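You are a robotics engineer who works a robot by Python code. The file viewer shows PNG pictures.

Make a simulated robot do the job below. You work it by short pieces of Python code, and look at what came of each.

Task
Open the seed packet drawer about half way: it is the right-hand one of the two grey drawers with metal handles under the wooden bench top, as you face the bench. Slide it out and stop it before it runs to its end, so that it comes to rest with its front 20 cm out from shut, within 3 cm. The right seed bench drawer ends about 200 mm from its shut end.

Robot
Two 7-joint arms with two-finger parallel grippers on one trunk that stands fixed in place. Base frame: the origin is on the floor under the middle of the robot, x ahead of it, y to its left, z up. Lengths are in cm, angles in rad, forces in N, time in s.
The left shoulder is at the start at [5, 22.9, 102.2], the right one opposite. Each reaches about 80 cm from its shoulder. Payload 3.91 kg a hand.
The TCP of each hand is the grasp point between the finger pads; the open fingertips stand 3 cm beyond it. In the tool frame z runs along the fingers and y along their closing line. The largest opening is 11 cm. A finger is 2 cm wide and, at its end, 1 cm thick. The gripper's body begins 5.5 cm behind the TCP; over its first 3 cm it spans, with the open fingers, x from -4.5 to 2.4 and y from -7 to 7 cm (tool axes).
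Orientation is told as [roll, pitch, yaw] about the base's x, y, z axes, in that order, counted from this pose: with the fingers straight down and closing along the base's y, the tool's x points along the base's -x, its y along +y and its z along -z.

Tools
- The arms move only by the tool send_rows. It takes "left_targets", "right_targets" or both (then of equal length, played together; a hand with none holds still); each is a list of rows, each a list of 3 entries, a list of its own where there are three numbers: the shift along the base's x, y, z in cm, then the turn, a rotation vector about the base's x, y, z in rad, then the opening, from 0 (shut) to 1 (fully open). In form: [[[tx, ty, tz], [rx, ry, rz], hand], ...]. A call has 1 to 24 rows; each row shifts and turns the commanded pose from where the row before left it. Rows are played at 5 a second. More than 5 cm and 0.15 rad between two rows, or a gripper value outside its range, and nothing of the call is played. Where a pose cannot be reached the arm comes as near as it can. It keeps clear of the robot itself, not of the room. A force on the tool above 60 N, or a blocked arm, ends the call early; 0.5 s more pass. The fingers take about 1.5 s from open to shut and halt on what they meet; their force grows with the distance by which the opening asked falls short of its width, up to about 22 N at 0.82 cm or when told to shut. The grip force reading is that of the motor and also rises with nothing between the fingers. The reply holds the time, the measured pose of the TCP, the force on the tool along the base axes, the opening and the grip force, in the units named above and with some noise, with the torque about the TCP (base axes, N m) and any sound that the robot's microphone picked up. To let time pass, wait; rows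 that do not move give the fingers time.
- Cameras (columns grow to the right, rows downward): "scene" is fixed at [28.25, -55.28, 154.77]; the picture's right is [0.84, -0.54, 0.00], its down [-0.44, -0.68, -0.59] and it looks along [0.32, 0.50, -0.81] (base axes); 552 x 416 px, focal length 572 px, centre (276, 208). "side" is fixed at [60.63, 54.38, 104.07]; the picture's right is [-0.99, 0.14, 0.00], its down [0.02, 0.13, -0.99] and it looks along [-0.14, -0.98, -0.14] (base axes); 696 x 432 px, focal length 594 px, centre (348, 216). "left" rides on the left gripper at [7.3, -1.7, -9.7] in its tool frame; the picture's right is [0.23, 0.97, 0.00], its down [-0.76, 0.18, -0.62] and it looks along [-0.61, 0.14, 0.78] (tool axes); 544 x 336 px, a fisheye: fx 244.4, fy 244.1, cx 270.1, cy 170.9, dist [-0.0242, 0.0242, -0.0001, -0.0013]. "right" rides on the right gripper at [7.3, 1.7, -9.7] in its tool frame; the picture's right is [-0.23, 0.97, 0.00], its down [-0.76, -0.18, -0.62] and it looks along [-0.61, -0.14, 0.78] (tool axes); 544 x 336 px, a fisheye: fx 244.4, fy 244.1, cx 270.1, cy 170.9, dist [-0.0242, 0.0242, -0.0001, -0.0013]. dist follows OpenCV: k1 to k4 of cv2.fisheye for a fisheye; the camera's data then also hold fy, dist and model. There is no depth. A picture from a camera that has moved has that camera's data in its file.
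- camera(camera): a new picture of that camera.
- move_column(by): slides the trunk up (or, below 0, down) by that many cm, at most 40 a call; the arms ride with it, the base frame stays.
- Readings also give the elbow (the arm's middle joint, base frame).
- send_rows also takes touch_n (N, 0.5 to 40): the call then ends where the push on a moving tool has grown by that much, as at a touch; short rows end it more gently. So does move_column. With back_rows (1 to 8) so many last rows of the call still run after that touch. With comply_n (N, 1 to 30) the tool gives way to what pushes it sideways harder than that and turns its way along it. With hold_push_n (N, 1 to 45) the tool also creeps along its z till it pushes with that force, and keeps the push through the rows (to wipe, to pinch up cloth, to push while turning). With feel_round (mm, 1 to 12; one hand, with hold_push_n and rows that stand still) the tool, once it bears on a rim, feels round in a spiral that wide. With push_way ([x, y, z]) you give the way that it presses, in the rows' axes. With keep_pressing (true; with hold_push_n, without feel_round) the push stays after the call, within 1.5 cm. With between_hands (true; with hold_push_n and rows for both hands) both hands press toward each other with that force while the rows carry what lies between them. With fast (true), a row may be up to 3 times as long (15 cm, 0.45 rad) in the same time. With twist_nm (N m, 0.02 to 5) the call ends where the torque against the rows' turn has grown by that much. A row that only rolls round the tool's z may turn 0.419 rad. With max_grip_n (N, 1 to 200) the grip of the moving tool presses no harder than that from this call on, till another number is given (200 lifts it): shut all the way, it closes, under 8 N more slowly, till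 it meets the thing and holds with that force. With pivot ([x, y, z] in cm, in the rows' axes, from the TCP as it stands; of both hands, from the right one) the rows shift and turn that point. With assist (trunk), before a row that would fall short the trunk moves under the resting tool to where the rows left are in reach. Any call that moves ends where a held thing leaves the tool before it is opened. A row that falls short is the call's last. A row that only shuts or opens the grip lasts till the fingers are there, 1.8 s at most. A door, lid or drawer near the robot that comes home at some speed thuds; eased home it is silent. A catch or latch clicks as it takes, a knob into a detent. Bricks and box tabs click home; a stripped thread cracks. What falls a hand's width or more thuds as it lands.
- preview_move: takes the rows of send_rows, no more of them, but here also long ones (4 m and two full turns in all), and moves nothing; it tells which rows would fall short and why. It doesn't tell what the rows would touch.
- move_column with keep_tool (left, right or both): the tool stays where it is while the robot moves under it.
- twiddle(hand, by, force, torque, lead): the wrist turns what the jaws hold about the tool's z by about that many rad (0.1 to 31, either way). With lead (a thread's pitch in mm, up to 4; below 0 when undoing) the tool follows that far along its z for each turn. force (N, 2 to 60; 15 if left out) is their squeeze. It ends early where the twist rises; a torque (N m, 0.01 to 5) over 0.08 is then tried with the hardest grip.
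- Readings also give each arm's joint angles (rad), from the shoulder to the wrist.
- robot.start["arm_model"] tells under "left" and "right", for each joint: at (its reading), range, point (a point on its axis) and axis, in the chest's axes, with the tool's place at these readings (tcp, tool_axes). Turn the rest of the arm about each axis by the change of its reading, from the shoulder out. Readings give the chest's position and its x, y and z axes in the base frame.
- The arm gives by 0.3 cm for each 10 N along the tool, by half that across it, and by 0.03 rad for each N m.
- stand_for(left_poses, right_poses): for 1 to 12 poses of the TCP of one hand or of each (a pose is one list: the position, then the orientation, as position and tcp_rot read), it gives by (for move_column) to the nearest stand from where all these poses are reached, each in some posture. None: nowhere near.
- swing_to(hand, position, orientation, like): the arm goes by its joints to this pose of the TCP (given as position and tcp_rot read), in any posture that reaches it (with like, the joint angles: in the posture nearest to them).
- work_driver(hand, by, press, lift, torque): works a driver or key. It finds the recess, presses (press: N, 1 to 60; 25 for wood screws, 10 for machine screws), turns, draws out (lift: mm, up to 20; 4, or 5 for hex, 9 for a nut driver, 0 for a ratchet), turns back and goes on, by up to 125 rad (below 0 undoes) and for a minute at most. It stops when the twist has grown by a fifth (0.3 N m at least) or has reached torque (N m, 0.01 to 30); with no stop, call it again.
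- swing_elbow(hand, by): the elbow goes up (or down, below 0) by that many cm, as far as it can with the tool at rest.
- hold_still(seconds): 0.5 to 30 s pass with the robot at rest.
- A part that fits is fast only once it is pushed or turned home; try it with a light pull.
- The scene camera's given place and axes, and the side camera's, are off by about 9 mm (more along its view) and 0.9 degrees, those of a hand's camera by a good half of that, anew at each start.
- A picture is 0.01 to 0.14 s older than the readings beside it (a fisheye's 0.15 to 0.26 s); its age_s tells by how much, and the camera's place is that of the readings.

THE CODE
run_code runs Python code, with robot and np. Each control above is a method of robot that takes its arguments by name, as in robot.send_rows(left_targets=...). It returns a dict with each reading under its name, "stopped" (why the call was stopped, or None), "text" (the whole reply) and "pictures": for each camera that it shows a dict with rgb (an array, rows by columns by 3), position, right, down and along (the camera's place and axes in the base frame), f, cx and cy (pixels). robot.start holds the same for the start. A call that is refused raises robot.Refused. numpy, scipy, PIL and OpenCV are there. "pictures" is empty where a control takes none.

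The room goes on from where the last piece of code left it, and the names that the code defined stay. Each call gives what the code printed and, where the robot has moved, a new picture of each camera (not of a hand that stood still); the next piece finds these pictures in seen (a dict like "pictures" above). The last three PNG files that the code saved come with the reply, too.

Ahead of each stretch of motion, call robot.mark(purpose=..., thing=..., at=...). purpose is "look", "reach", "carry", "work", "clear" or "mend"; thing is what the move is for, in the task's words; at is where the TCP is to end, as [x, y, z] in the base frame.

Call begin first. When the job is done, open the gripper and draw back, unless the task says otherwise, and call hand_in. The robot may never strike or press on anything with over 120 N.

Request:
begin()

```text
The code runs in /workdir/runs/start0.
clock: 0.0
left_position: [48.08, 2.19, 98.89]
left_tcp_rot: [-0.002, 0.001, 0.003]
left_wrist_force: [0.3, -0.3, -0.8]
left_ft_torque: [0.0, 0.01, -0.01]
left_width: 10.99
left_grasp_force: 0.0
left_joint angles: [1.817, 0.23, -1.422, 1.347, -1.377, 1.82, -1.981]
left_elbow: [34.67, 28.11, 110.28]
right_position: [35.59, -46.82, 94.11]
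right_tcp_rot: [0.0, -0.002, 0.0]
right_wrist_force: [0.0, 0.6, -0.2]
right_ft_torque: [0.03, -0.03, 0.01]
right_width: 11.02
right_grasp_force: 0.2
right_joint angles: [0.031, 1.71, 0.202, 1.833, 1.77, -1.758, 0.293]
right_elbow: [6.95, -53.67, 106.77]
trunk travel left (down, up): [-24.2, 26.1]
chest position: [-0.08, -0.04, 102.2]
chest axes: [[1.0, 0.0, 0.0], [0.0, 1.0, 0.0], [0.0, 0.0, 1.0]]
at 0 s; pictures: scene, right, left, side
```

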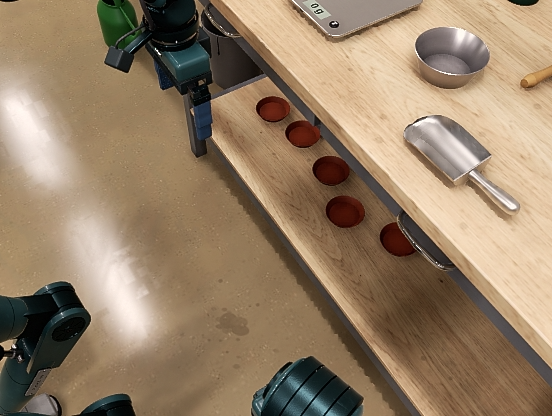

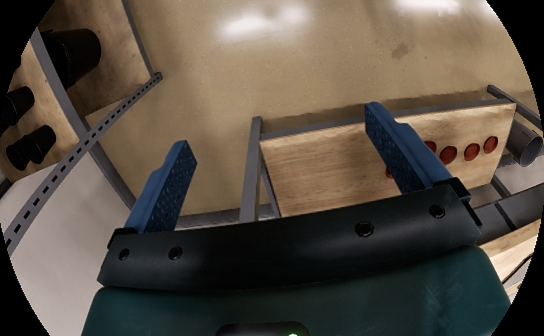

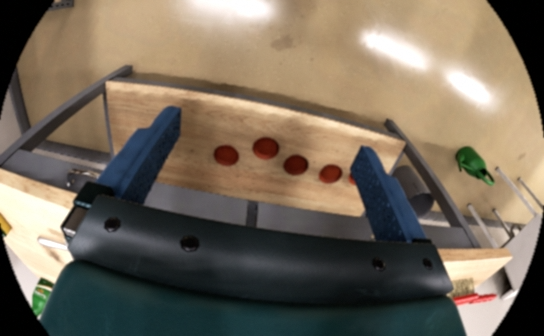

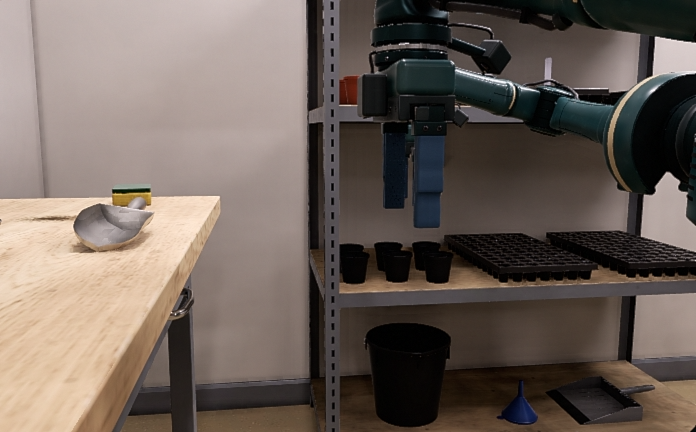

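```python
from PIL import Image
import json
P=robot.start['pictures']
for k,v in P.items():
    print(k,{a:(b if a!='rgb' else b.shape) for a,b in v.items()})
print({k:v for k,v in robot.start.items() if k not in('pictures','text')})
def crop(pic,box,s,name):
    im=Image.fromarray(pic['rgb']).crop(box); im=im.resize((im.width*s,im.height*s),Image.BICUBIC); im.save(name)
crop(P['scene'],(370,180,490,300),8,'a.png')
crop(P['side'],(130,250,230,350),8,'b.png')
crop(P['scene'],(0,0,552,416),2,'c.png')
```

```text
scene {'position': array([ 28.25, -55.28, 154.77]), 'right': array([ 0.8413, -0.5406,  0.    ]), 'down': array([-0.4367, -0.6796, -0.5894]), 'along': array([ 0.3186,  0.4958, -0.8078]), 'f': 571.5, 'cx': 276.0, 'cy': 208.0, 'age_s': 0.019, 'rgb': (416, 552, 3)}
right {'position': array([ 28.24, -45.2 , 103.73]), 'right': array([ 0.2278,  0.9737, -0.0016]), 'down': array([ 0.762 , -0.1773,  0.6229]), 'along': array([ 0.6062, -0.1432, -0.7823]), 'f': 244.4, 'cx': 270.1, 'cy': 170.9, 'fy': 244.1, 'dist': array([-0.0242,  0.0242, -0.0001, -0.0013]), 'model': 'fisheye', 'age_s': 0.174, 'rgb': (336, 544, 3)}
left {'position': array([ 40.73,   0.7 , 108.55]), 'right': array([-2.279e-01,  9.737e-01,  1.000e-04]), 'down': array([0.7612, 0.1781, 0.6237]), 'along': array([ 0.6072,  0.1422, -0.7817]), 'f': 244.4, 'cx': 270.1, 'cy': 170.9, 'fy': 244.1, 'dist': array([-0.0242,  0.0242, -0.0001, -0.0013]), 'model': 'fisheye', 'age_s': 0.19, 'rgb': (336, 544, 3)}
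side {'position': array([ 60.63,  54.38, 104.07]), 'right': array([-0.9898,  0.1423,  0.    ]), 'down': array([ 0.0194,  0.1346, -0.9907]), 'along': array([-0.141 , -0.9806, -0.136 ]), 'f': 593.5, 'cx': 348.0, 'cy': 216.0, 'age_s': 0.047, 'rgb': (432, 696, 3)}
{'stopped': None, 'clock': 0.0, 'left_position': [48.08, 2.19, 98.89], 'left_tcp_rot': [-0.002, 0.001, 0.003], 'left_wrist_force': [0.3, -0.3, -0.8], 'left_ft_torque': [0.0, 0.01, -0.01], 'left_width': 10.99, 'left_grasp_force': 0.0, 'left_joint angles': [1.817, 0.23, -1.422, 1.347, -1.377, 1.82, -1.981], 'left_elbow': [34.67, 28.11, 110.28], 'right_position': [35.59, -46.82, 94.11], 'right_tcp_rot': [0.0, -0.002, 0.0], 'right_wrist_force': [0.0, 0.6, -0.2], 'right_ft_torque': [0.03, -0.03, 0.01], 'right_width': 11.02, 'right_grasp_force': 0.2, 'right_joint angles': [0.031, 1.71, 0.202, 1.833, 1.77, -1.758, 0.293], 'right_elbow': [6.95, -53.67, 106.77], 'trunk travel left (down, up)': [-24.2, 26.1], 'chest position': [-0.08, -0.04, 102.2], 'chest axes': [[1.0, 0.0, 0.0], [0.0, 1.0, 0.0], [0.0, 0.0, 1.0]], 'arm_model': {'left': {'at': [1.81724, 0.23021, -1.42157, 1.34687, -1.37672, 1.8202, -1.98112], 'range': [[-1.15192, 2.96706], [-0.40143, 2.56563], [-2.56563, 2.56563], [0.03491, 2.51327], [-2.86234, 2.86234], [-2.00713, 2.00713], [-3.00197, 3.00197]], 'point': [[5.0, 16.46, 0.0], [5.0, 22.9, 0.0], [13.78, 25.02, 2.21], [34.64, 28.05, 7.76], [40.12, 20.39, 10.51], [48.02, 2.27, 15.54], [48.03, 2.27, 10.04]], 'axis': [[0.0, -1.0, 0.0], [-0.2439, 0.0, 0.9698], [-0.9442, -0.2281, -0.2375], [0.2741, -0.1447, -0.9508], [-0.3876, 0.8881, -0.2469], [0.9165, 0.4, 0.0004], [-0.0004, -0.0001, 1.0]], 'slides': [False, False, False, False, False, False, False], 'tcp': [48.03, 2.28, -3.46], 'tool_axes': [[-1.0, -0.0013, -0.0004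], [-0.0013, 1.0, 0.0001], [0.0004, 0.0001, -1.0]]}, 'right': {'at': [0.03124, 1.71112, 0.20211, 1.8326, 1.76976, -1.7572, 0.29322], 'range': [[-1.15192, 2.96706], [-0.40143, 2.56563], [-2.56563, 2.56563], [0.03491, 2.51327], [-2.86234, 2.86234], [-2.00713, 2.00713], [-3.00197, 3.00197]], 'point': [[5.0, -16.46, 0.0], [5.0, -22.9, 0.0], [4.96, -32.11, 1.3], [6.81, -53.54, 4.79], [16.34, -52.72, 6.96], [35.53, -46.93, 10.74], [35.53, -46.93, 5.24]], 'axis': [[0.0, -1.0, 0.0], [-0.9995, 0.0, -0.0312], [-0.0044, -0.9902, 0.1398], [-0.231, 0.1371, 0.9633], [0.9409, 0.2835, 0.1853], [0.2884, -0.9575, 0.0003], [0.0, -0.0003, -1.0]], 'slides': [False, False, False, False, False, False, False], 'tcp': [35.53, -46.94, -8.26], 'tool_axes': [[-1.0, 0.0007, 0.0], [0.0007, 1.0, -0.0003], [0.0, -0.0003, -1.0]]}}}
at 0 s; pictures: a.png, b.png, c.png
```

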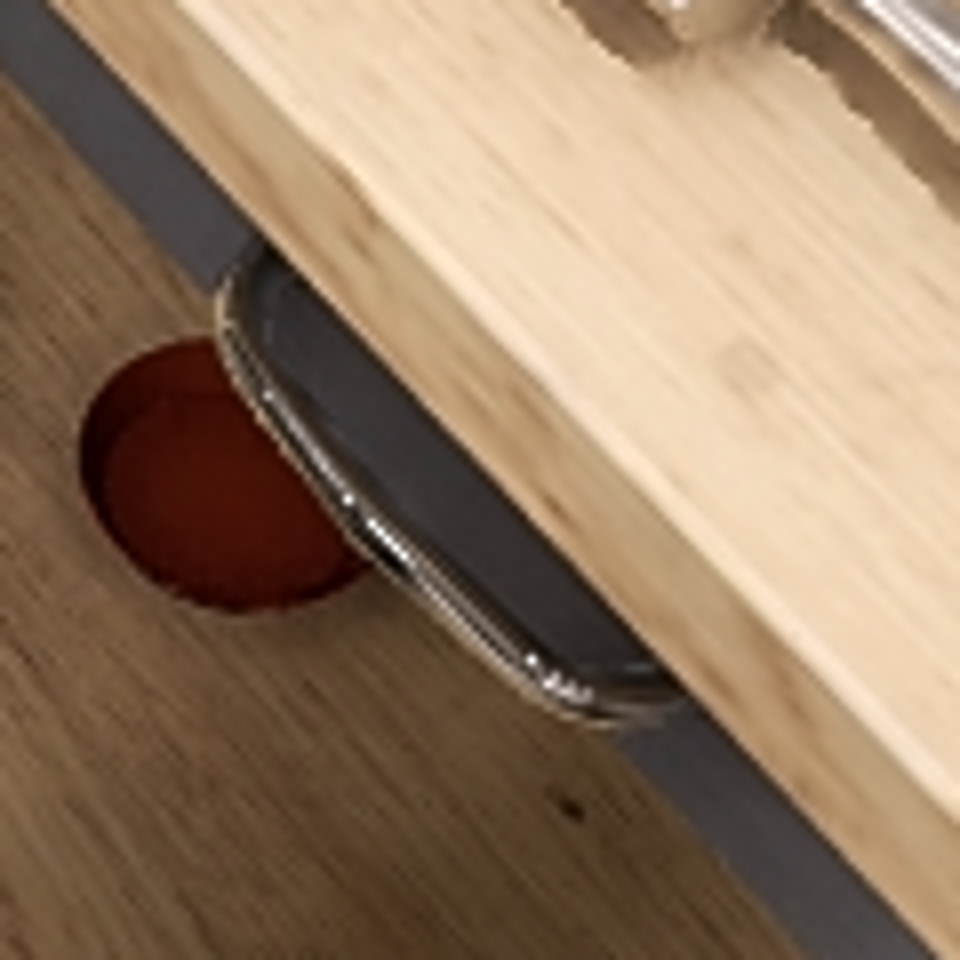

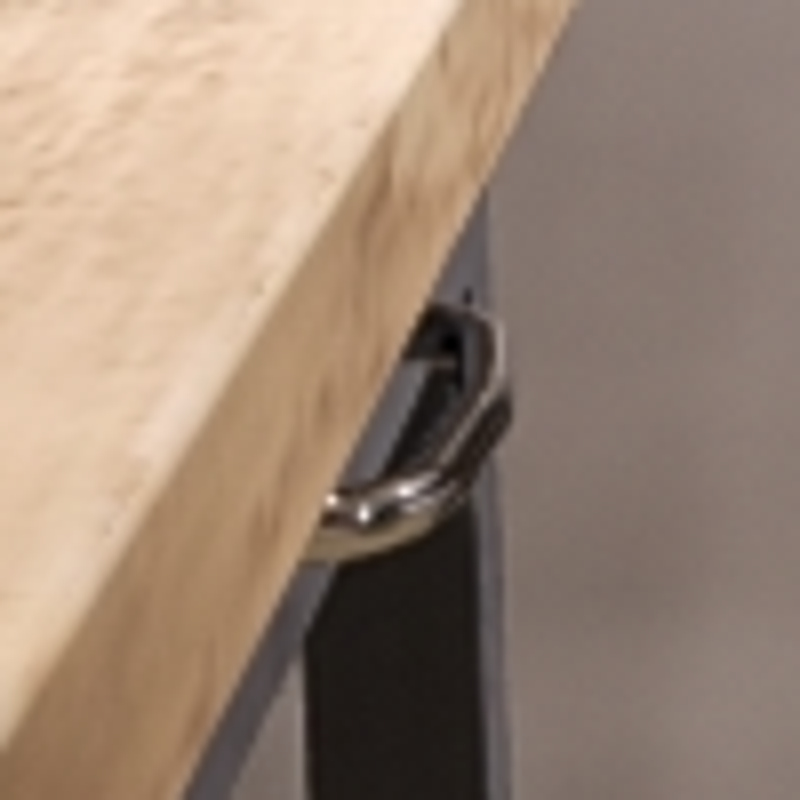

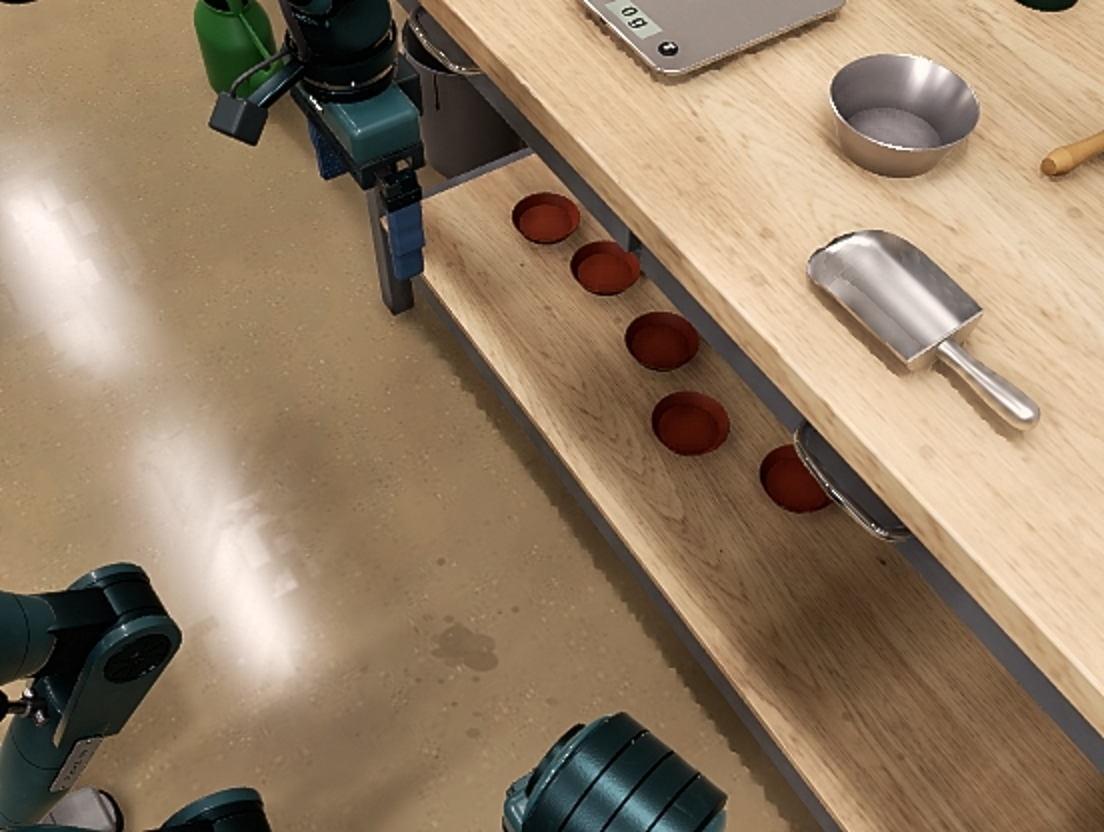

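```python
import cv2
def ray(p,u,v):
    if p.get('model')=='fisheye':
        K=np.array([[p['f'],0,p['cx']],[0,p['fy'],p['cy']],[0,0,1]])
        xd=(u-p['cx'])/p['f']; yd=(v-p['cy'])/p['fy']; td=np.hypot(xd,yd); k=p['dist']; t=td
        for i in range(30):
            t=t-(t*(1+k[0]*t**2+k[1]*t**4+k[2]*t**6+k[3]*t**8)-td)/(1+3*k[0]*t**2+5*k[1]*t**4+7*k[2]*t**6+9*k[3]*t**8)
        d=np.array([np.sin(t)*xd/td,np.sin(t)*yd/td,np.cos(t)])
    else:
        d=np.array([(u-p['cx'])/p['f'],(v-p['cy'])/p['f'],1])
    w=d[0]*np.array(p['right'])+d[1]*np.array(p['down'])+d[2]*np.array(p['along'])
    return np.array(p['position'],float),w/np.linalg.norm(w)
def proj(p,X):
    d=np.array(X,float)-p['position']; x,y,z=d@p['right'],d@p['down'],d@p['along']
    if p.get('model')=='fisheye':
        r=np.hypot(x,y); t=np.arctan2(r,z); k=p['dist']
        td=t*(1+k[0]*t**2+k[1]*t**4+k[2]*t**6+k[3]*t**8)
        return np.array([p['cx']+p['f']*td*x/r,p['cy']+p['fy']*td*y/r])
    return np.array([p['cx']+p['f']*x/z,p['cy']+p['f']*y/z])
def tri(rs):
    A=np.zeros((3,3));b=np.zeros(3)
    for o,d in rs:
        M=np.eye(3)-np.outer(d,d);A+=M;b+=M@o
    X=np.linalg.solve(A,b)
    return X,[np.linalg.norm(np.cross(X-o,d)) for o,d in rs]
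def onz(p,u,v,z):
    o,d=ray(p,u,v); return o+d*(z-o[2])/d[2]
def onx(p,u,v,x):
    o,d=ray(p,u,v); return o+d*(x-o[0])/d[0]
np.set_printoptions(precision=2,suppress=True)
S=P['scene'];D=P['side']
print('mid',tri([ray(S,370+385/8,180+555/8),ray(D,130+480/8,250+435/8)]))
# bench top edge
for z in (86,88,90,92):
    print(z,[onz(S,*uv,z) for uv in [(370+180/8,180),(490,180+815/8),(222,0)]],[onz(D,*uv,z) for uv in [(219,197),(130+460/8,250),(130,250+750/8)]])
for z in (78,80,82,84):
    print(z,[onz(S,370+u/8,180+v/8,z) for u,v in [(260,255),(235,320),(385,555),(560,695),(670,690)]])
    print('   ',[onz(D,130+u/8,250+v/8,z) for u,v in [(320,530),(430,500),(480,435),(485,335),(420,325)]])
crop(P['left'],(0,100,272,268),4,'a.png')
crop(P['right'],(272,60,544,300),4,'b.png')
```

```text
mid (array([ 71.18, -28.14,  80.75]), [np.float64(0.2199185505318975), np.float64(0.21991855053188822)])
86 [array([ 73.41, -18.3 ,  86.  ]), array([ 73.15, -39.29,  86.  ]), array([74.39, 36.78, 86.  ])] [array([  73.37, -121.64,   86.  ]), array([ 72.61, -40.43,  86.  ]), array([72.36,  2.44, 86.  ])]
88 [array([ 72.1 , -19.37,  88.  ]), array([ 71.85, -39.76,  88.  ]), array([73.05, 34.1 , 88.  ])] [array([  71.96, -102.16,   88.  ]), array([ 71.28, -29.94,  88.  ]), array([71.06,  8.19, 88.  ])]
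90 [array([ 70.78, -20.45,  90.  ]), array([ 70.54, -40.22,  90.  ]), array([71.71, 31.43, 90.  ])] [array([ 70.55, -82.68,  90.  ]), array([ 69.96, -19.44,  90.  ]), array([69.76, 13.94, 90.  ])]
92 [array([ 69.47, -21.52,  92.  ]), array([ 69.23, -40.69,  92.  ]), array([70.36, 28.75, 92.  ])] [array([ 69.14, -63.19,  92.  ]), array([68.63, -8.95, 92.  ]), array([68.47, 19.69, 92.  ])]
78 [array([ 75.71, -20.14,  78.  ]), array([ 74.21, -21.13,  78.  ]), array([ 73.04, -27.1 ,  78.  ]), array([ 73.77, -31.36,  78.  ]), array([ 75.64, -32.42,  78.  ])]
    [array([ 74.31, -31.61,  78.  ]), array([ 72.57, -33.21,  78.  ]), array([ 72.16, -37.43,  78.  ]), array([ 72.93, -44.99,  78.  ]), array([ 74.38, -46.01,  78.  ])]
80 [array([ 74.47, -21.06,  80.  ]), array([ 73.02, -22.02,  80.  ]), array([ 71.87, -27.84,  80.  ]), array([ 72.59, -31.98,  80.  ]), array([ 74.41, -33.02,  80.  ])]
    [array([ 73.26, -25.01,  80.  ]), array([ 71.66, -26.49,  80.  ]), array([ 71.28, -30.38,  80.  ]), array([ 71.99, -37.36,  80.  ]), array([ 73.33, -38.31,  80.  ])]
82 [array([ 73.24, -21.98,  82.  ]), array([ 71.82, -22.91,  82.  ]), array([ 70.71, -28.57,  82.  ]), array([ 71.4, -32.6,  82. ]), array([ 73.17, -33.61,  82.  ])]
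    [array([ 72.21, -18.42,  82.  ]), array([ 70.74, -19.77,  82.  ]), array([ 70.39, -23.34,  82.  ]), array([ 71.04, -29.74,  82.  ]), array([ 72.27, -30.6 ,  82.  ])]
84 [array([ 72.  , -22.89,  84.  ]), array([ 70.62, -23.8 ,  84.  ]), array([ 69.54, -29.3 ,  84.  ]), array([ 70.22, -33.23,  84.  ]), array([ 71.94, -34.21,  84.  ])]
    [array([ 71.16, -11.82,  84.  ]), array([ 69.82, -13.05,  84.  ]), array([ 69.51, -16.3 ,  84.  ]), array([ 70.1 , -22.12,  84.  ]), array([ 71.22, -22.9 ,  84.  ])]
at 0 s; pictures: a.png, b.png
```

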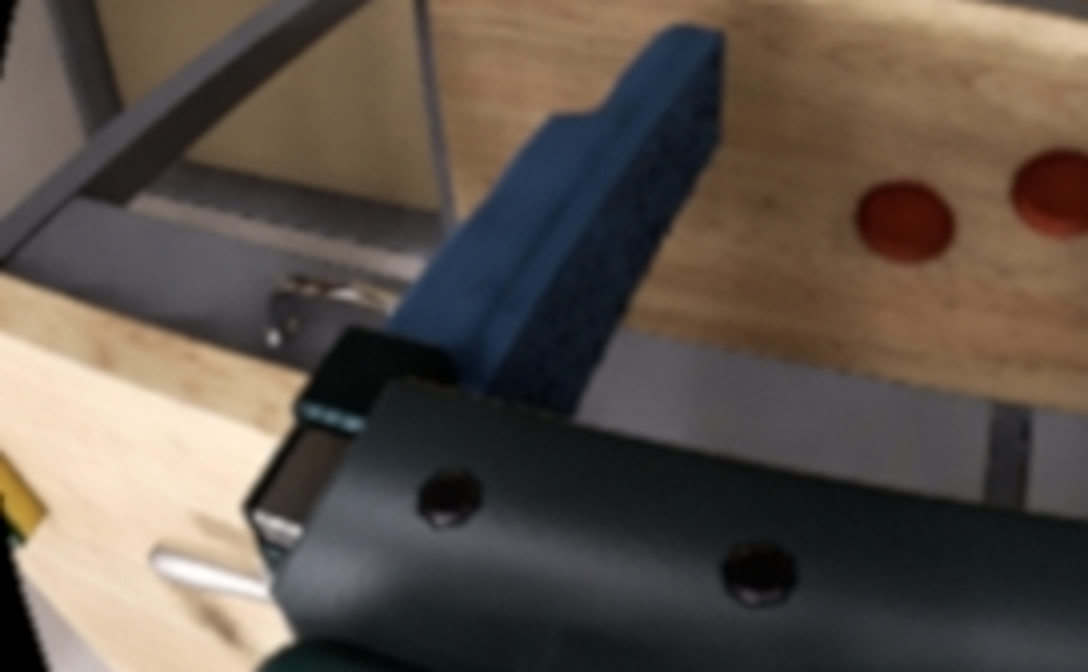

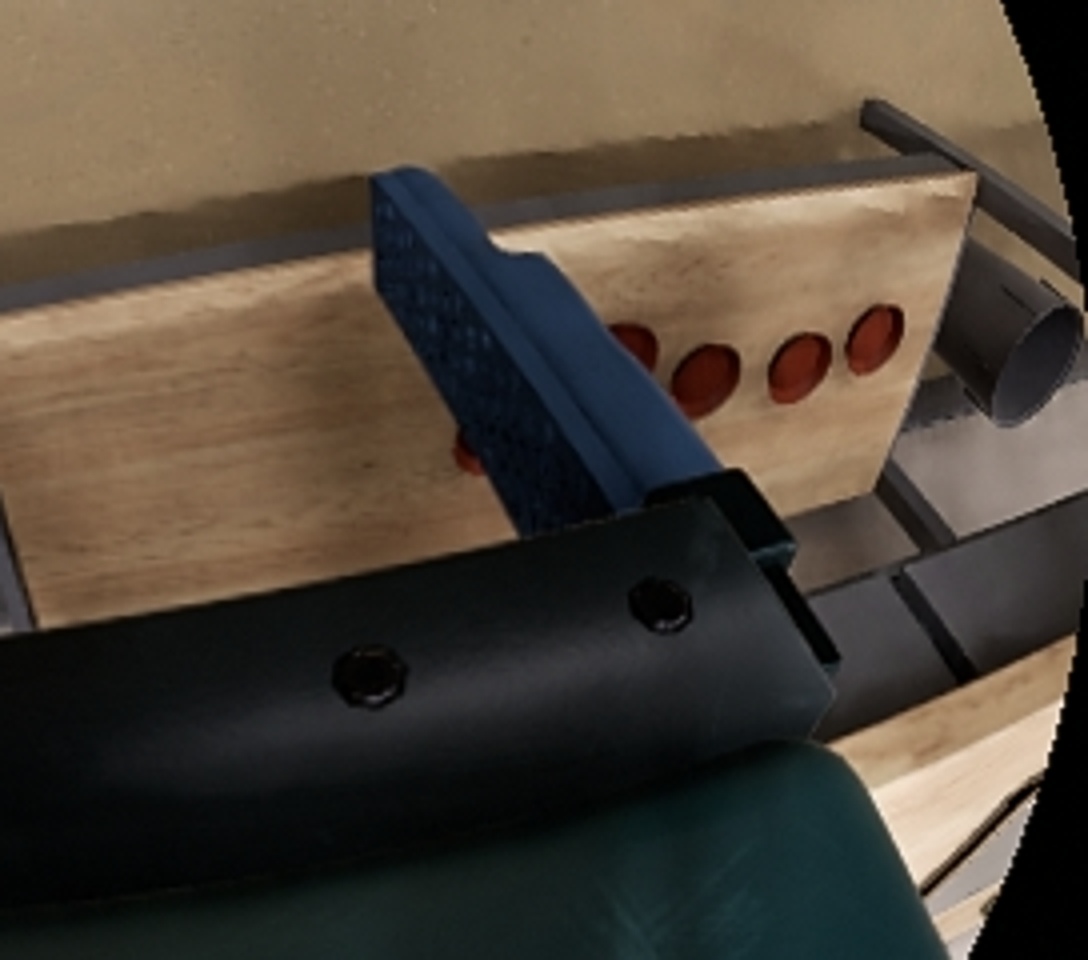

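```python
from scipy.spatial.transform import Rotation as Rot
L=P['left'];Rr=P['right']
print('foot',onz(L,68.25,184.5,80.7),'bend',onz(L,71.5,171.5,80.7),onz(L,95,175,80.7))
print('divider bottom',tri([ray(L,1010/4,100+403/4),ray(Rr,272+897/4,60+570/4),ray(S,633/2,252/2)]))
print('underside',[onx(S,370+u/8,180+v/8,70.6) for u,v in [(50,0),(960,955)]],[onx(D,130+u/8,250+v/8,70.0) for u,v in [(580,0),(185,800)]])
R0=np.diag([-1.,1,-1])
def Rof(rpy): return Rot.from_euler('xyz',rpy).as_matrix()@R0
def rpyof(R): return Rot.from_matrix(R@R0.T).as_euler('xyz')
RA=np.array([[0,1,0],[0,0,1],[1,0,0]],float).T
RB=np.array([[0,-1,0],[0,0,-1],[1,0,0]],float).T
def path(p0,Ra,p1,Rb,g0,g1,n,ramp=0.25):
    t=(np.arange(n)+.5)/n; w=np.minimum(1,np.minimum(t,1-t)/ramp); w=np.sin(w*np.pi/2); w/=w.sum()
    rv=Rot.from_matrix(Rb@Ra.T).as_rotvec(); dp=np.array(p1,float)-np.array(p0,float); s=np.cumsum(w)
    return [[(dp*a).tolist(),(rv*a).tolist(),float(np.clip(g0+(g1-g0)*b,0,1))] for a,b in zip(w,s)]
st=robot.start
for R in (RA,RB):
    print(np.linalg.det(R),rpyof(R))
    rows=path(st['right_position'],Rof(st['right_tcp_rot']),[62,-28,80.7],R,1,.4,18)
    rows+= [[[8.5,0,0],[0,0,0],.4],[[-20,0,0],[0,0,0],.0],[[-8,0,0],[0,0,0],.4]]
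    r=robot.preview_move(right_targets=rows); print(r)
```

```text
foot [ 75.3  -33.82  80.7 ] bend [ 71.18 -31.26  80.7 ] [ 70.54 -25.01  80.7 ]
divider bottom (array([76.39,  5.85, 74.03]), [np.float64(0.6477479814721666), np.float64(0.6318382149856321), np.float64(1.0026160132066886)])
underside [array([ 70.6 , -17.56,  87.11]), array([ 70.6 , -41.41,  87.01])] [array([ 70.  , -37.51,  86.5 ]), array([70.  ,  4.79, 86.18])]
1.0 [ 1.57  0.   -1.57]
{'stopped': None, 'text': 'right hand would fall short: row 13, 14, 15, 16, 17, 18, 19, 20, 21 (row 13: joint 1, 7 at its end (1 is at the shoulder); short by 2.1 cm and 0.122 rad; another posture of the arm reaches the last pose; with assist the robot looks for a place from which the rows are in reach)', 'right hand would fall short': 'row 13, 14, 15, 16, 17, 18, 19, 20, 21 (row 13: joint 1, 7 at its end (1 is at the shoulder); short by 2.1 cm and 0.122 rad; another posture of the arm reaches the last pose; with assist the robot looks for a place from which the rows are in reach)', 'pictures': {}}
1.0 [-1.57  0.    1.57]
{'stopped': None, 'text': 'right hand would fall short: row 15, 16, 17, 18, 19, 20, 21 (row 15: joint 1, 2 at its end (1 is at the shoulder); short by 0.8 cm and 0.035 rad; another posture of the arm reaches the last pose; with assist the robot looks for a place from which the rows are in reach)', 'right hand would fall short': 'row 15, 16, 17, 18, 19, 20, 21 (row 15: joint 1, 2 at its end (1 is at the shoulder); short by 0.8 cm and 0.035 rad; another posture of the arm reaches the last pose; with assist the robot looks for a place from which the rows are in reach)', 'pictures': {}}
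at 0 s; pictures: scene, side
```

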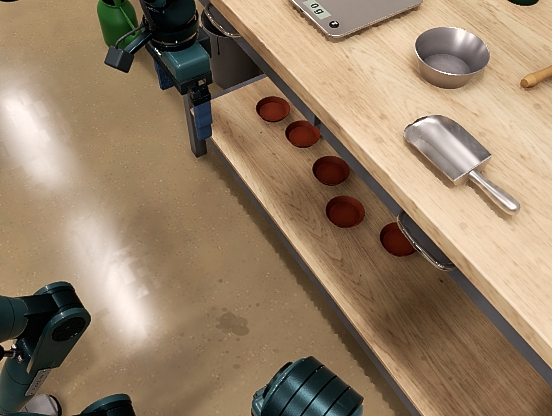

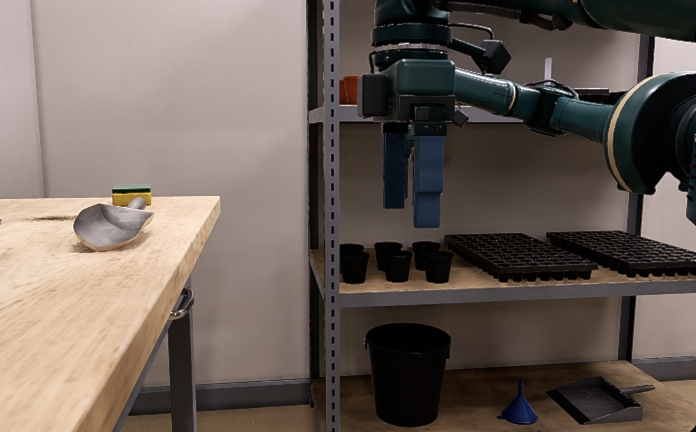

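```python
from scipy.optimize import least_squares
M=st['arm_model']['right']; chest=np.array([-0.08,-0.04,102.2])
lo,hi=np.array(M['range']).T; q0=np.array(M['at'])
def fk(q,full=False):
    R=np.eye(3);t=np.zeros(3);pts=[]
    for i in range(7):
        a=np.array(M['axis'][i]);p=np.array(M['point'][i])
        pts.append(R@p+t+chest)
        Ri=Rot.from_rotvec(a/np.linalg.norm(a)*(q[i]-q0[i])).as_matrix()
        t=t+R@(p-Ri@p);R=R@Ri
    X=R@np.array(M['tcp'])+t+chest; RR=R@np.array(M['tool_axes']).T
    return (X,RR,pts) if full else (X,RR)
def ik(X,R,qs,w=0.02,qref=None):
    qref=qs if qref is None else qref
    def f(q):
        x,r=fk(q); return np.r_[(x-X)/10,Rot.from_matrix(r@R.T).as_rotvec()*2,w*(q-qref)]
    s=least_squares(f,np.clip(qs,lo+1e-3,hi-1e-3),bounds=(lo,hi)); return s.x,np.linalg.norm(s.fun[:6])
rng=np.random.default_rng(0)
for nm,R in (('A',RA),('B',RB)):
    sols=[]
    for k in range(25):
        q,e=ik(np.array([62,-28,80.7]),R,q0 if k==0 else rng.uniform(lo,hi),qref=q0)
        if e<0.01 and not any(np.abs(q-s).max()<.1 for s in sols): sols.append(q)
    for q in sols: print(nm,q,'dist',round(np.linalg.norm(q-q0),2),'elbow',fk(q,True)[2][3])
    print(robot.stand_for(right_poses=[[x,-28,80.7]+rpyof(R).tolist() for x in (71,62,50,42)])['text'])
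```

```text
A [ 0.31 -0.22  0.38  1.66  0.66 -0.5   0.66] dist 2.61 elbow [ 15.89 -17.03  73.74]
A [ 0.36  0.62 -0.5   1.66  2.51  0.48 -0.25] dist 2.77 elbow [ 15.61 -40.24  78.72]
A [ 0.24  0.07  0.09  1.66 -2.83  0.35 -1.81] dist 5.73 elbow [ 14.15 -25.42  72.64]
A [ 0.85  0.91 -1.29  1.67 -0.72 -0.78 -2.77] dist 4.49 elbow [ 20.71 -46.31  89.18]
by: 0.0
B [ 0.34  0.6  -0.47  1.67 -0.61 -0.46 -0.31] dist 3.08 elbow [ 15.41 -39.7   78.24]
B [ 0.3  -0.2   0.36  1.66 -2.49  0.49  0.68] dist 5.21 elbow [ 15.74 -17.49  73.59]
B [ 0.25  0.36 -0.19  1.66  2.86  0.34  2.23] dist 3.38 elbow [ 14.1  -33.45  74.44]
by: 0.0
at 0 s; pictures: scene, side
```

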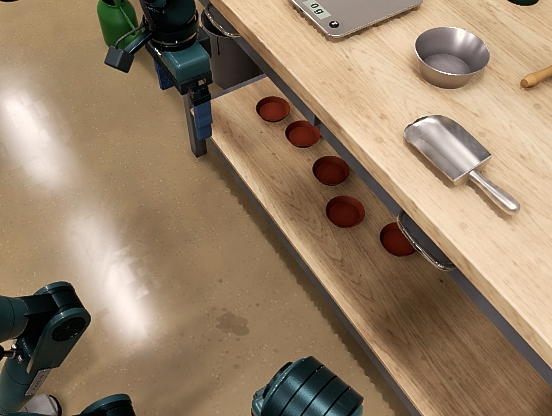

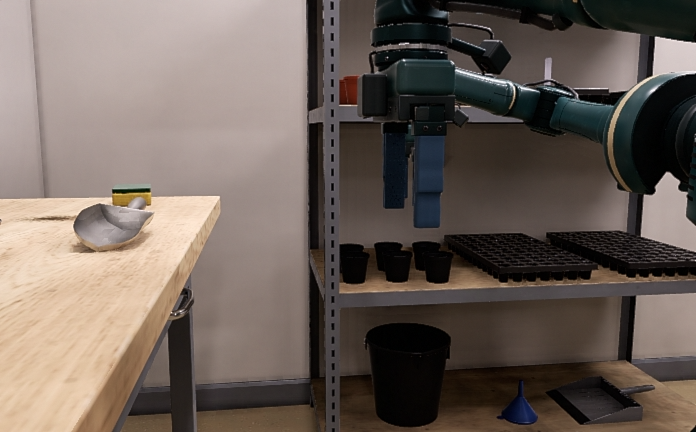

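```python
for nm,R,qs in (('B',RB,[0.34,0.6,-0.47,1.67,-0.61,-0.46,-0.31]),('A',RA,[0.36,0.62,-0.5,1.66,2.51,0.48,-0.25]),('B2',RB,[0.25,0.36,-0.19,1.66,2.86,0.34,2.23])):
    q=np.array(qs)
    for x in [62,66,70,66,62,58,54,50,46,42]:
        q,e=ik(np.array([x,-28,80.7]),R,q); print(nm,x,q,round(e,3),fk(q,True)[2][3])
for nm,R in (('A',RA),('B',RB)):
  for tgt in ([62,-28,80.7],[58,-28,80.7],[62,-28,90.7],[62,-28,98.7]):
    rows=path(st['right_position'],Rof(st['right_tcp_rot']),tgt,R,1,.4,20)
    rows+= [[[70.5-tgt[0],0,0],[0,0,0],.4],[[-20,0,0],[0,0,0],.0],[[-8,0,0],[0,0,0],.4]]
    r=robot.preview_move(right_targets=rows); print(nm,tgt,r['text'])
```

```text
B 62 [ 0.34  0.6  -0.47  1.66 -0.61 -0.46 -0.31] 0.0 [ 15.39 -39.65  78.2 ]
B 66 [ 0.47  0.53 -0.49  1.49 -0.61 -0.39 -0.31] 0.0 [ 18.68 -37.9   78.71]
B 70 [ 0.58  0.45 -0.5   1.29 -0.65 -0.31 -0.31] 0.0 [ 21.95 -35.66  79.54]
B 66 [ 0.46  0.53 -0.49  1.49 -0.61 -0.39 -0.32] 0.0 [ 18.67 -37.88  78.69]
B 62 [ 0.34  0.6  -0.47  1.66 -0.61 -0.46 -0.31] 0.0 [ 15.38 -39.61  78.17]
B 58 [ 0.21  0.65 -0.42  1.82 -0.63 -0.51 -0.3 ] 0.0 [ 12.03 -40.99  77.94]
B 54 [ 0.07  0.69 -0.37  1.96 -0.66 -0.55 -0.28] 0.0 [  8.56 -42.06  77.99]
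B 50 [-0.08  0.71 -0.31  2.09 -0.71 -0.57 -0.25] 0.0 [  4.94 -42.8   78.31]
B 46 [-0.25  0.72 -0.24  2.2  -0.78 -0.58 -0.21] 0.0 [  1.08 -43.12  78.9 ]
B 42 [-0.43  0.71 -0.16  2.3  -0.88 -0.56 -0.17] 0.0 [ -3.11 -42.88  79.77]
A 62 [ 0.36  0.62 -0.5   1.66  2.51  0.48 -0.25] 0.0 [ 15.62 -40.26  78.73]
A 66 [ 0.48  0.56 -0.53  1.49  2.5   0.41 -0.26] 0.0 [ 18.85 -38.44  79.16]
A 70 [ 0.59  0.47 -0.53  1.29  2.47  0.32 -0.25] 0.0 [ 22.06 -36.13  79.9 ]
A 66 [ 0.48  0.56 -0.53  1.49  2.5   0.41 -0.26] 0.0 [ 18.84 -38.42  79.14]
A 62 [ 0.36  0.62 -0.5   1.66  2.51  0.48 -0.26] 0.0 [ 15.61 -40.23  78.71]
A 58 [ 0.23  0.68 -0.46  1.82  2.49  0.53 -0.24] 0.0 [ 12.32 -41.69  78.57]
A 54 [ 0.09  0.72 -0.41  1.96  2.46  0.57 -0.22] 0.0 [  8.95 -42.87  78.72]
A 50 [-0.06  0.76 -0.35  2.09  2.4   0.6  -0.18] 0.0 [  5.45 -43.77  79.16]
A 46 [-0.23  0.78 -0.28  2.2   2.32  0.62 -0.14] 0.0 [  1.76 -44.32  79.89]
A 42 [-0.41  0.78 -0.2   2.3   2.22  0.62 -0.08] 0.0 [ -2.17 -44.44  80.93]
B2 62 [ 0.25  0.36 -0.19  1.66  2.86  0.34  2.23] 0.0 [ 14.11 -33.52  74.47]
B2 66 [ 0.38  0.33 -0.22  1.49  2.86  0.29  2.22] 0.0 [ 17.73 -32.6   75.6 ]
B2 70 [ 0.52  0.29 -0.23  1.29  2.85  0.22  2.22] 0.0 [ 21.33 -31.35  77.2 ]
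B2 66 [ 0.38  0.33 -0.22  1.49  2.86  0.29  2.22] 0.0 [ 17.73 -32.58  75.59]
B2 62 [ 0.25  0.36 -0.19  1.66  2.86  0.34  2.23] 0.0 [ 14.1  -33.49  74.46]
B2 58 [ 0.12  0.38 -0.15  1.82  2.85  0.38  2.23] 0.0 [ 10.4  -34.12  73.74]
B2 54 [-0.01  0.39 -0.11  1.96  2.84  0.39  2.24] 0.0 [  6.56 -34.46  73.4 ]
B2 50 [-0.15  0.39 -0.06  2.09  2.82  0.39  2.24] 0.0 [  2.55 -34.5   73.46]
B2 46 [-0.3   0.37 -0.01  2.2   2.8   0.37  2.24] 0.0 [ -1.65 -34.16  73.99]
B2 42 [-0.45  0.34  0.04  2.3   2.78  0.32  2.24] 0.0 [ -6.04 -33.38  75.07]
A [62, -28, 80.7] right hand would fall short: row 14, 15, 16, 17, 18, 19, 20, 21, 22, 23 (row 14: joint 1, 7 at its end (1 is at the shoulder); short by 1.2 cm and 0.07 rad; another posture of the arm reaches the last pose; with assist the robot looks for a place from which the rows are in reach)
A [58, -28, 80.7] every row is in reach
A [62, -28, 90.7] right hand would fall short: row 15, 16, 17, 18, 19, 20, 21, 22, 23 (row 15: joint 1, 7 at its end (1 is at the shoulder); short by 0.4 cm and 0.017 rad; the last pose is in reach with the trunk moved by 5.0 cm; with assist the robot looks for a place from which the rows are in reach)
A [62, -28, 98.7] right hand would fall short: row 17, 18, 19, 20, 21, 22, 23 (row 17: joint 1, 7 at its end (1 is at the shoulder); short by 1.7 cm and 0.105 rad; the last pose is in reach with the trunk moved by 10.0 cm; with assist the robot looks for a place from which the rows are in reach)
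B [62, -28, 80.7] right hand would fall short: row 17, 18, 19, 20, 21, 22, 23 (row 17: joint 1, 2 at its end (1 is at the shoulder); short by 1.4 cm and 0.087 rad; another posture of the arm reaches the last pose; with assist the robot looks for a place from which the rows are in reach)
B [58, -28, 80.7] right hand would fall short: row 17, 18, 19, 20, 21, 22, 23 (row 17: joint 1, 2 at its end (1 is at the shoulder); short by 0.4 cm and 0.017 rad; another posture of the arm reaches the last pose; with assist the robot looks for a place from which the rows are in reach)
B [62, -28, 90.7] right hand would fall short: row 21, 23 (row 21: joint 1, 2 at its end (1 is at the shoulder); short by 2.5 cm and 0.0 rad; the last pose is in reach with the trunk moved by 5.0 cm; with assist the robot looks for a place from which the rows are in reach)
B [62, -28, 98.7] right hand would fall short: row 23 (row 23: joint 4 at its end (1 is at the shoulder); short by 3.4 cm and 0.0 rad; the last pose is in reach with the trunk moved by 10.0 cm; with assist the robot looks for a place from which the rows are in reach)
at 0 s; pictures: scene, side
```

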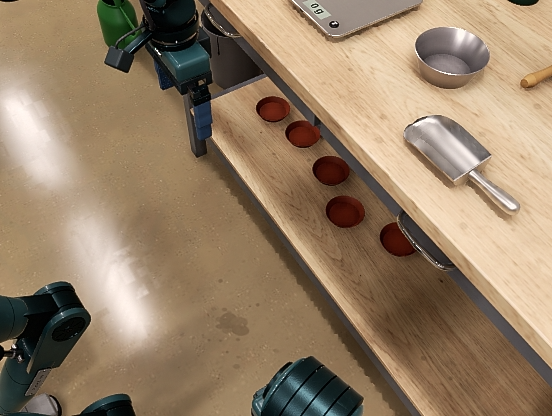

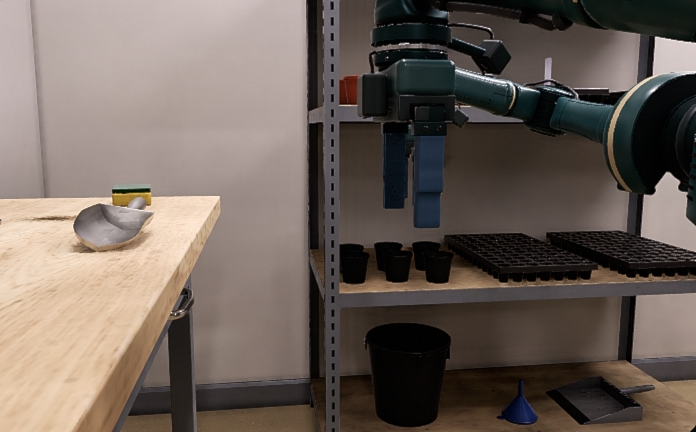

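```python
print('shelf foot',onz(Rr,160,75,0))
for nm,R,qs in (('B',RB,[0.34,0.6,-0.47,1.67,-0.61,-0.46,-0.31]),('A',RA,[0.36,0.62,-0.5,1.66,2.51,0.48,-0.25]),('A3',RA,[0.5,0.8,-0.8,1.66,2.45,0.6,0.0])):
    q,e=ik(np.array([60,-28,80.7]),R,np.array(qs)); print(nm,q,e)
    for s in np.linspace(0,1,11):
        X,RR,pts=fk(q0+(q-q0)*s,True); print('  ',X,RR[:,2],pts[3])
```

```text
shelf foot [  42.4  -100.52    0.  ]
B [ 0.28  0.63 -0.45  1.74 -0.62 -0.49 -0.3 ] 2.4433729427279498e-05
   [ 35.45 -46.98  93.94] [ 0. -0. -1.] [  6.73 -53.58 106.99]
   [ 38.58 -49.83  90.33] [ 0.14 -0.08 -0.99] [  6.83 -53.92 103.56]
   [ 41.58 -52.08  87.1 ] [ 0.28 -0.18 -0.94] [  7.09 -53.86 100.13]
   [ 44.5  -53.47  84.33] [ 0.4  -0.26 -0.88] [  7.51 -53.41  96.74]
   [ 47.38 -53.79  82.09] [ 0.52 -0.33 -0.79] [  8.08 -52.58  93.44]
   [ 50.23 -52.86  80.42] [ 0.63 -0.37 -0.68] [  8.8  -51.37  90.28]
   [ 53.01 -50.57  79.36] [ 0.74 -0.38 -0.55] [  9.63 -49.8   87.31]
   [ 55.58 -46.85  78.9 ] [ 0.84 -0.34 -0.41] [ 10.57 -47.89  84.57]
   [ 57.75 -41.74  79.01] [ 0.92 -0.27 -0.27] [ 11.58 -45.66  82.09]
   [ 59.3  -35.38  79.64] [ 0.98 -0.15 -0.13] [ 12.64 -43.15  79.91]
   [ 60.  -28.   80.7] [1. 0. 0.] [ 13.73 -40.39  78.05]
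A [ 0.3   0.65 -0.49  1.74  2.5   0.51 -0.25] 2.6701437453704405e-05
   [ 35.45 -46.98  93.94] [ 0. -0. -1.] [  6.73 -53.58 106.99]
   [ 38.79 -43.71  90.85] [ 0.16  0.24 -0.96] [  6.82 -53.91 103.65]
   [ 42.14 -40.28  89.06] [ 0.31  0.44 -0.84] [  7.08 -53.87 100.29]
   [ 45.43 -37.18  88.35] [ 0.45  0.59 -0.67] [  7.51 -53.45  96.98]
   [ 48.56 -34.72  88.33] [ 0.58  0.67 -0.46] [  8.1  -52.67  93.76]
   [ 51.48 -33.02  88.51] [ 0.7   0.67 -0.25] [  8.84 -51.52  90.67]
   [ 54.1  -31.98  88.42] [ 0.8   0.6  -0.08] [  9.7  -50.03  87.76]
   [ 56.36 -31.34  87.71] [0.88 0.47 0.05] [ 10.67 -48.21  85.07]
   [ 58.18 -30.72  86.16] [0.94 0.31 0.1 ] [ 11.73 -46.08  82.63]
   [ 59.43 -29.72  83.76] [0.99 0.15 0.08] [ 12.84 -43.68  80.47]
   [ 60.  -28.   80.7] [1. 0. 0.] [ 13.99 -41.03  78.63]
A3 [ 0.45  0.81 -0.76  1.74  2.42  0.64  0.05] 3.741253799634322e-05
   [ 35.45 -46.98  93.94] [ 0. -0. -1.] [  6.73 -53.58 106.99]
   [ 38.88 -44.05  90.79] [ 0.16  0.22 -0.96] [  6.77 -53.89 104.12]
   [ 42.35 -40.93  88.81] [ 0.31  0.4  -0.86] [  7.04 -53.92 101.24]
   [ 45.75 -38.01  87.8 ] [ 0.46  0.54 -0.7 ] [  7.54 -53.66  98.41]
   [ 48.98 -35.56  87.44] [ 0.59  0.62 -0.52] [  8.25 -53.12  95.66]
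   [ 51.96 -33.71  87.31] [ 0.71  0.62 -0.33] [  9.17 -52.31  93.02]
   [ 54.6  -32.38  87.05] [ 0.81  0.56 -0.16] [ 10.27 -51.23  90.54]
   [ 56.82 -31.4   86.34] [ 0.89  0.45 -0.04] [ 11.52 -49.9   88.26]
   [ 58.52 -30.51  85.03] [0.95 0.31 0.03] [ 12.92 -48.33  86.19]
   [ 59.61 -29.44  83.11] [0.99 0.15 0.04] [ 14.41 -46.54  84.36]
   [ 60.  -28.   80.7] [ 1.  0. -0.] [ 15.98 -44.54  82.8 ]
at 0 s; pictures: none, as the robot has not moved
```

```python
robot.mark(purpose="reach",thing="handle of the seed packet drawer",at=[70.5,-28,80.7])
r=robot.swing_to(hand="right",position=[60,-28,80.7],orientation=rpyof(RA).tolist(),like=[0.45,0.81,-0.76,1.74,2.42,0.64,0.05])
print(r['text'])
```

```text
clock: 3.7
left_position: [48.08, 2.18, 98.89]
left_tcp_rot: [-0.002, 0.001, 0.003]
left_wrist_force: [-0.4, 0.3, -0.3]
left_ft_torque: [-0.04, -0.01, 0.0]
left_width: 10.99
left_grasp_force: 0.1
left_joint angles: [1.82, 0.23, -1.424, 1.347, -1.374, 1.819, -1.981]
left_elbow: [34.67, 28.11, 110.28]
right_position: [60.01, -27.93, 80.63]
right_tcp_rot: [1.574, 0.001, -1.566]
right_wrist_force: [-0.8, -0.3, -0.9]
right_ft_torque: [0.01, -0.05, 0.01]
right_width: 11.02
right_grasp_force: 0.1
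right_joint angles: [0.473, 0.833, -0.799, 1.744, 2.409, 0.646, 0.086]
right_elbow: [16.01, -44.59, 83.39]
trunk travel left (down, up): [-24.2, 26.1]
chest position: [-0.08, -0.04, 102.18]
chest axes: [[1.0, 0.0, 0.0], [0.0, 1.0, 0.0], [0.0, 0.0, 1.0]]
at 4 s; pictures: scene, right, side
```

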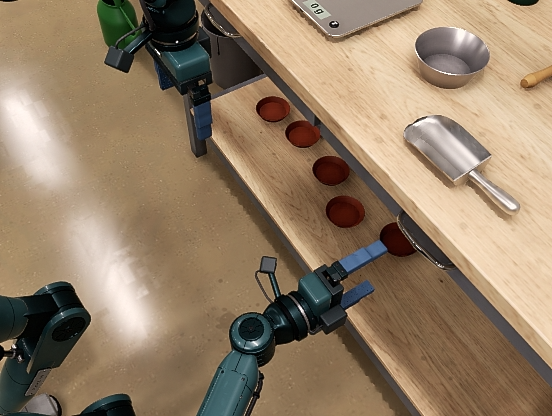

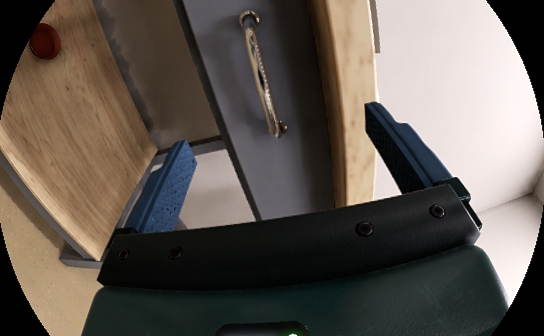

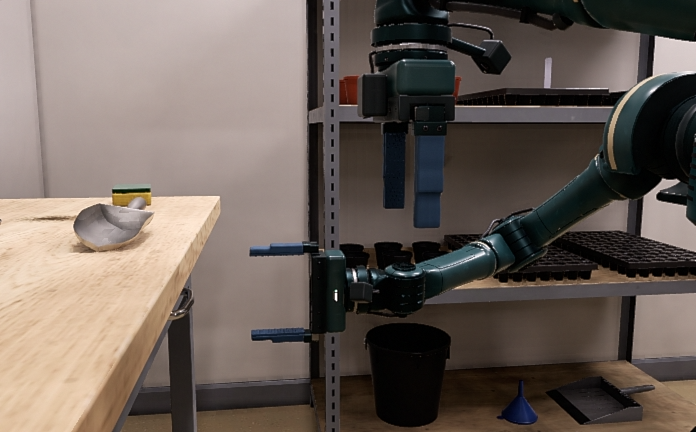

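```python
P1=dict(seen); H=P1['right']; print({a:b for a,b in H.items() if a!='rgb'})
crop(H,(200,0,340,160),6,'a.png')
crop(P1['side'],(160,220,340,360),6,'b.png')
crop(P1['scene'],(320,195,470,325),7,'c.png')
for nm in('scene','side','right'):
    print(nm,[proj(P1[nm],[63.01,-27.92+dy,80.63+dz]) for dz in (5.5,-5.5) for dy in (1,-1)])
```

```text
{'position': array([ 50.24, -20.85,  82.39]), 'right': array([-0.  , -0.23,  0.97]), 'down': array([-0.62, -0.76, -0.18]), 'along': array([ 0.78, -0.6 , -0.14]), 'f': 244.4, 'cx': 270.1, 'cy': 170.9, 'fy': 244.1, 'dist': array([-0.02,  0.02, -0.  , -0.  ]), 'model': 'fisheye', 'age_s': 0.186}
scene [array([374.67, 250.58]), array([383.66, 260.87]), array([364.87, 287.76]), array([372.85, 297.43])]
side [array([247.  , 265.87]), array([247.35, 262.8 ]), array([248.82, 342.6 ]), array([249.12, 337.82])]
right [array([356.65, 102.67]), array([358.26, 131.75]), array([180.81, 140.06]), array([192.88, 164.43])]
at 4 s; pictures: a.png, b.png, c.png
```

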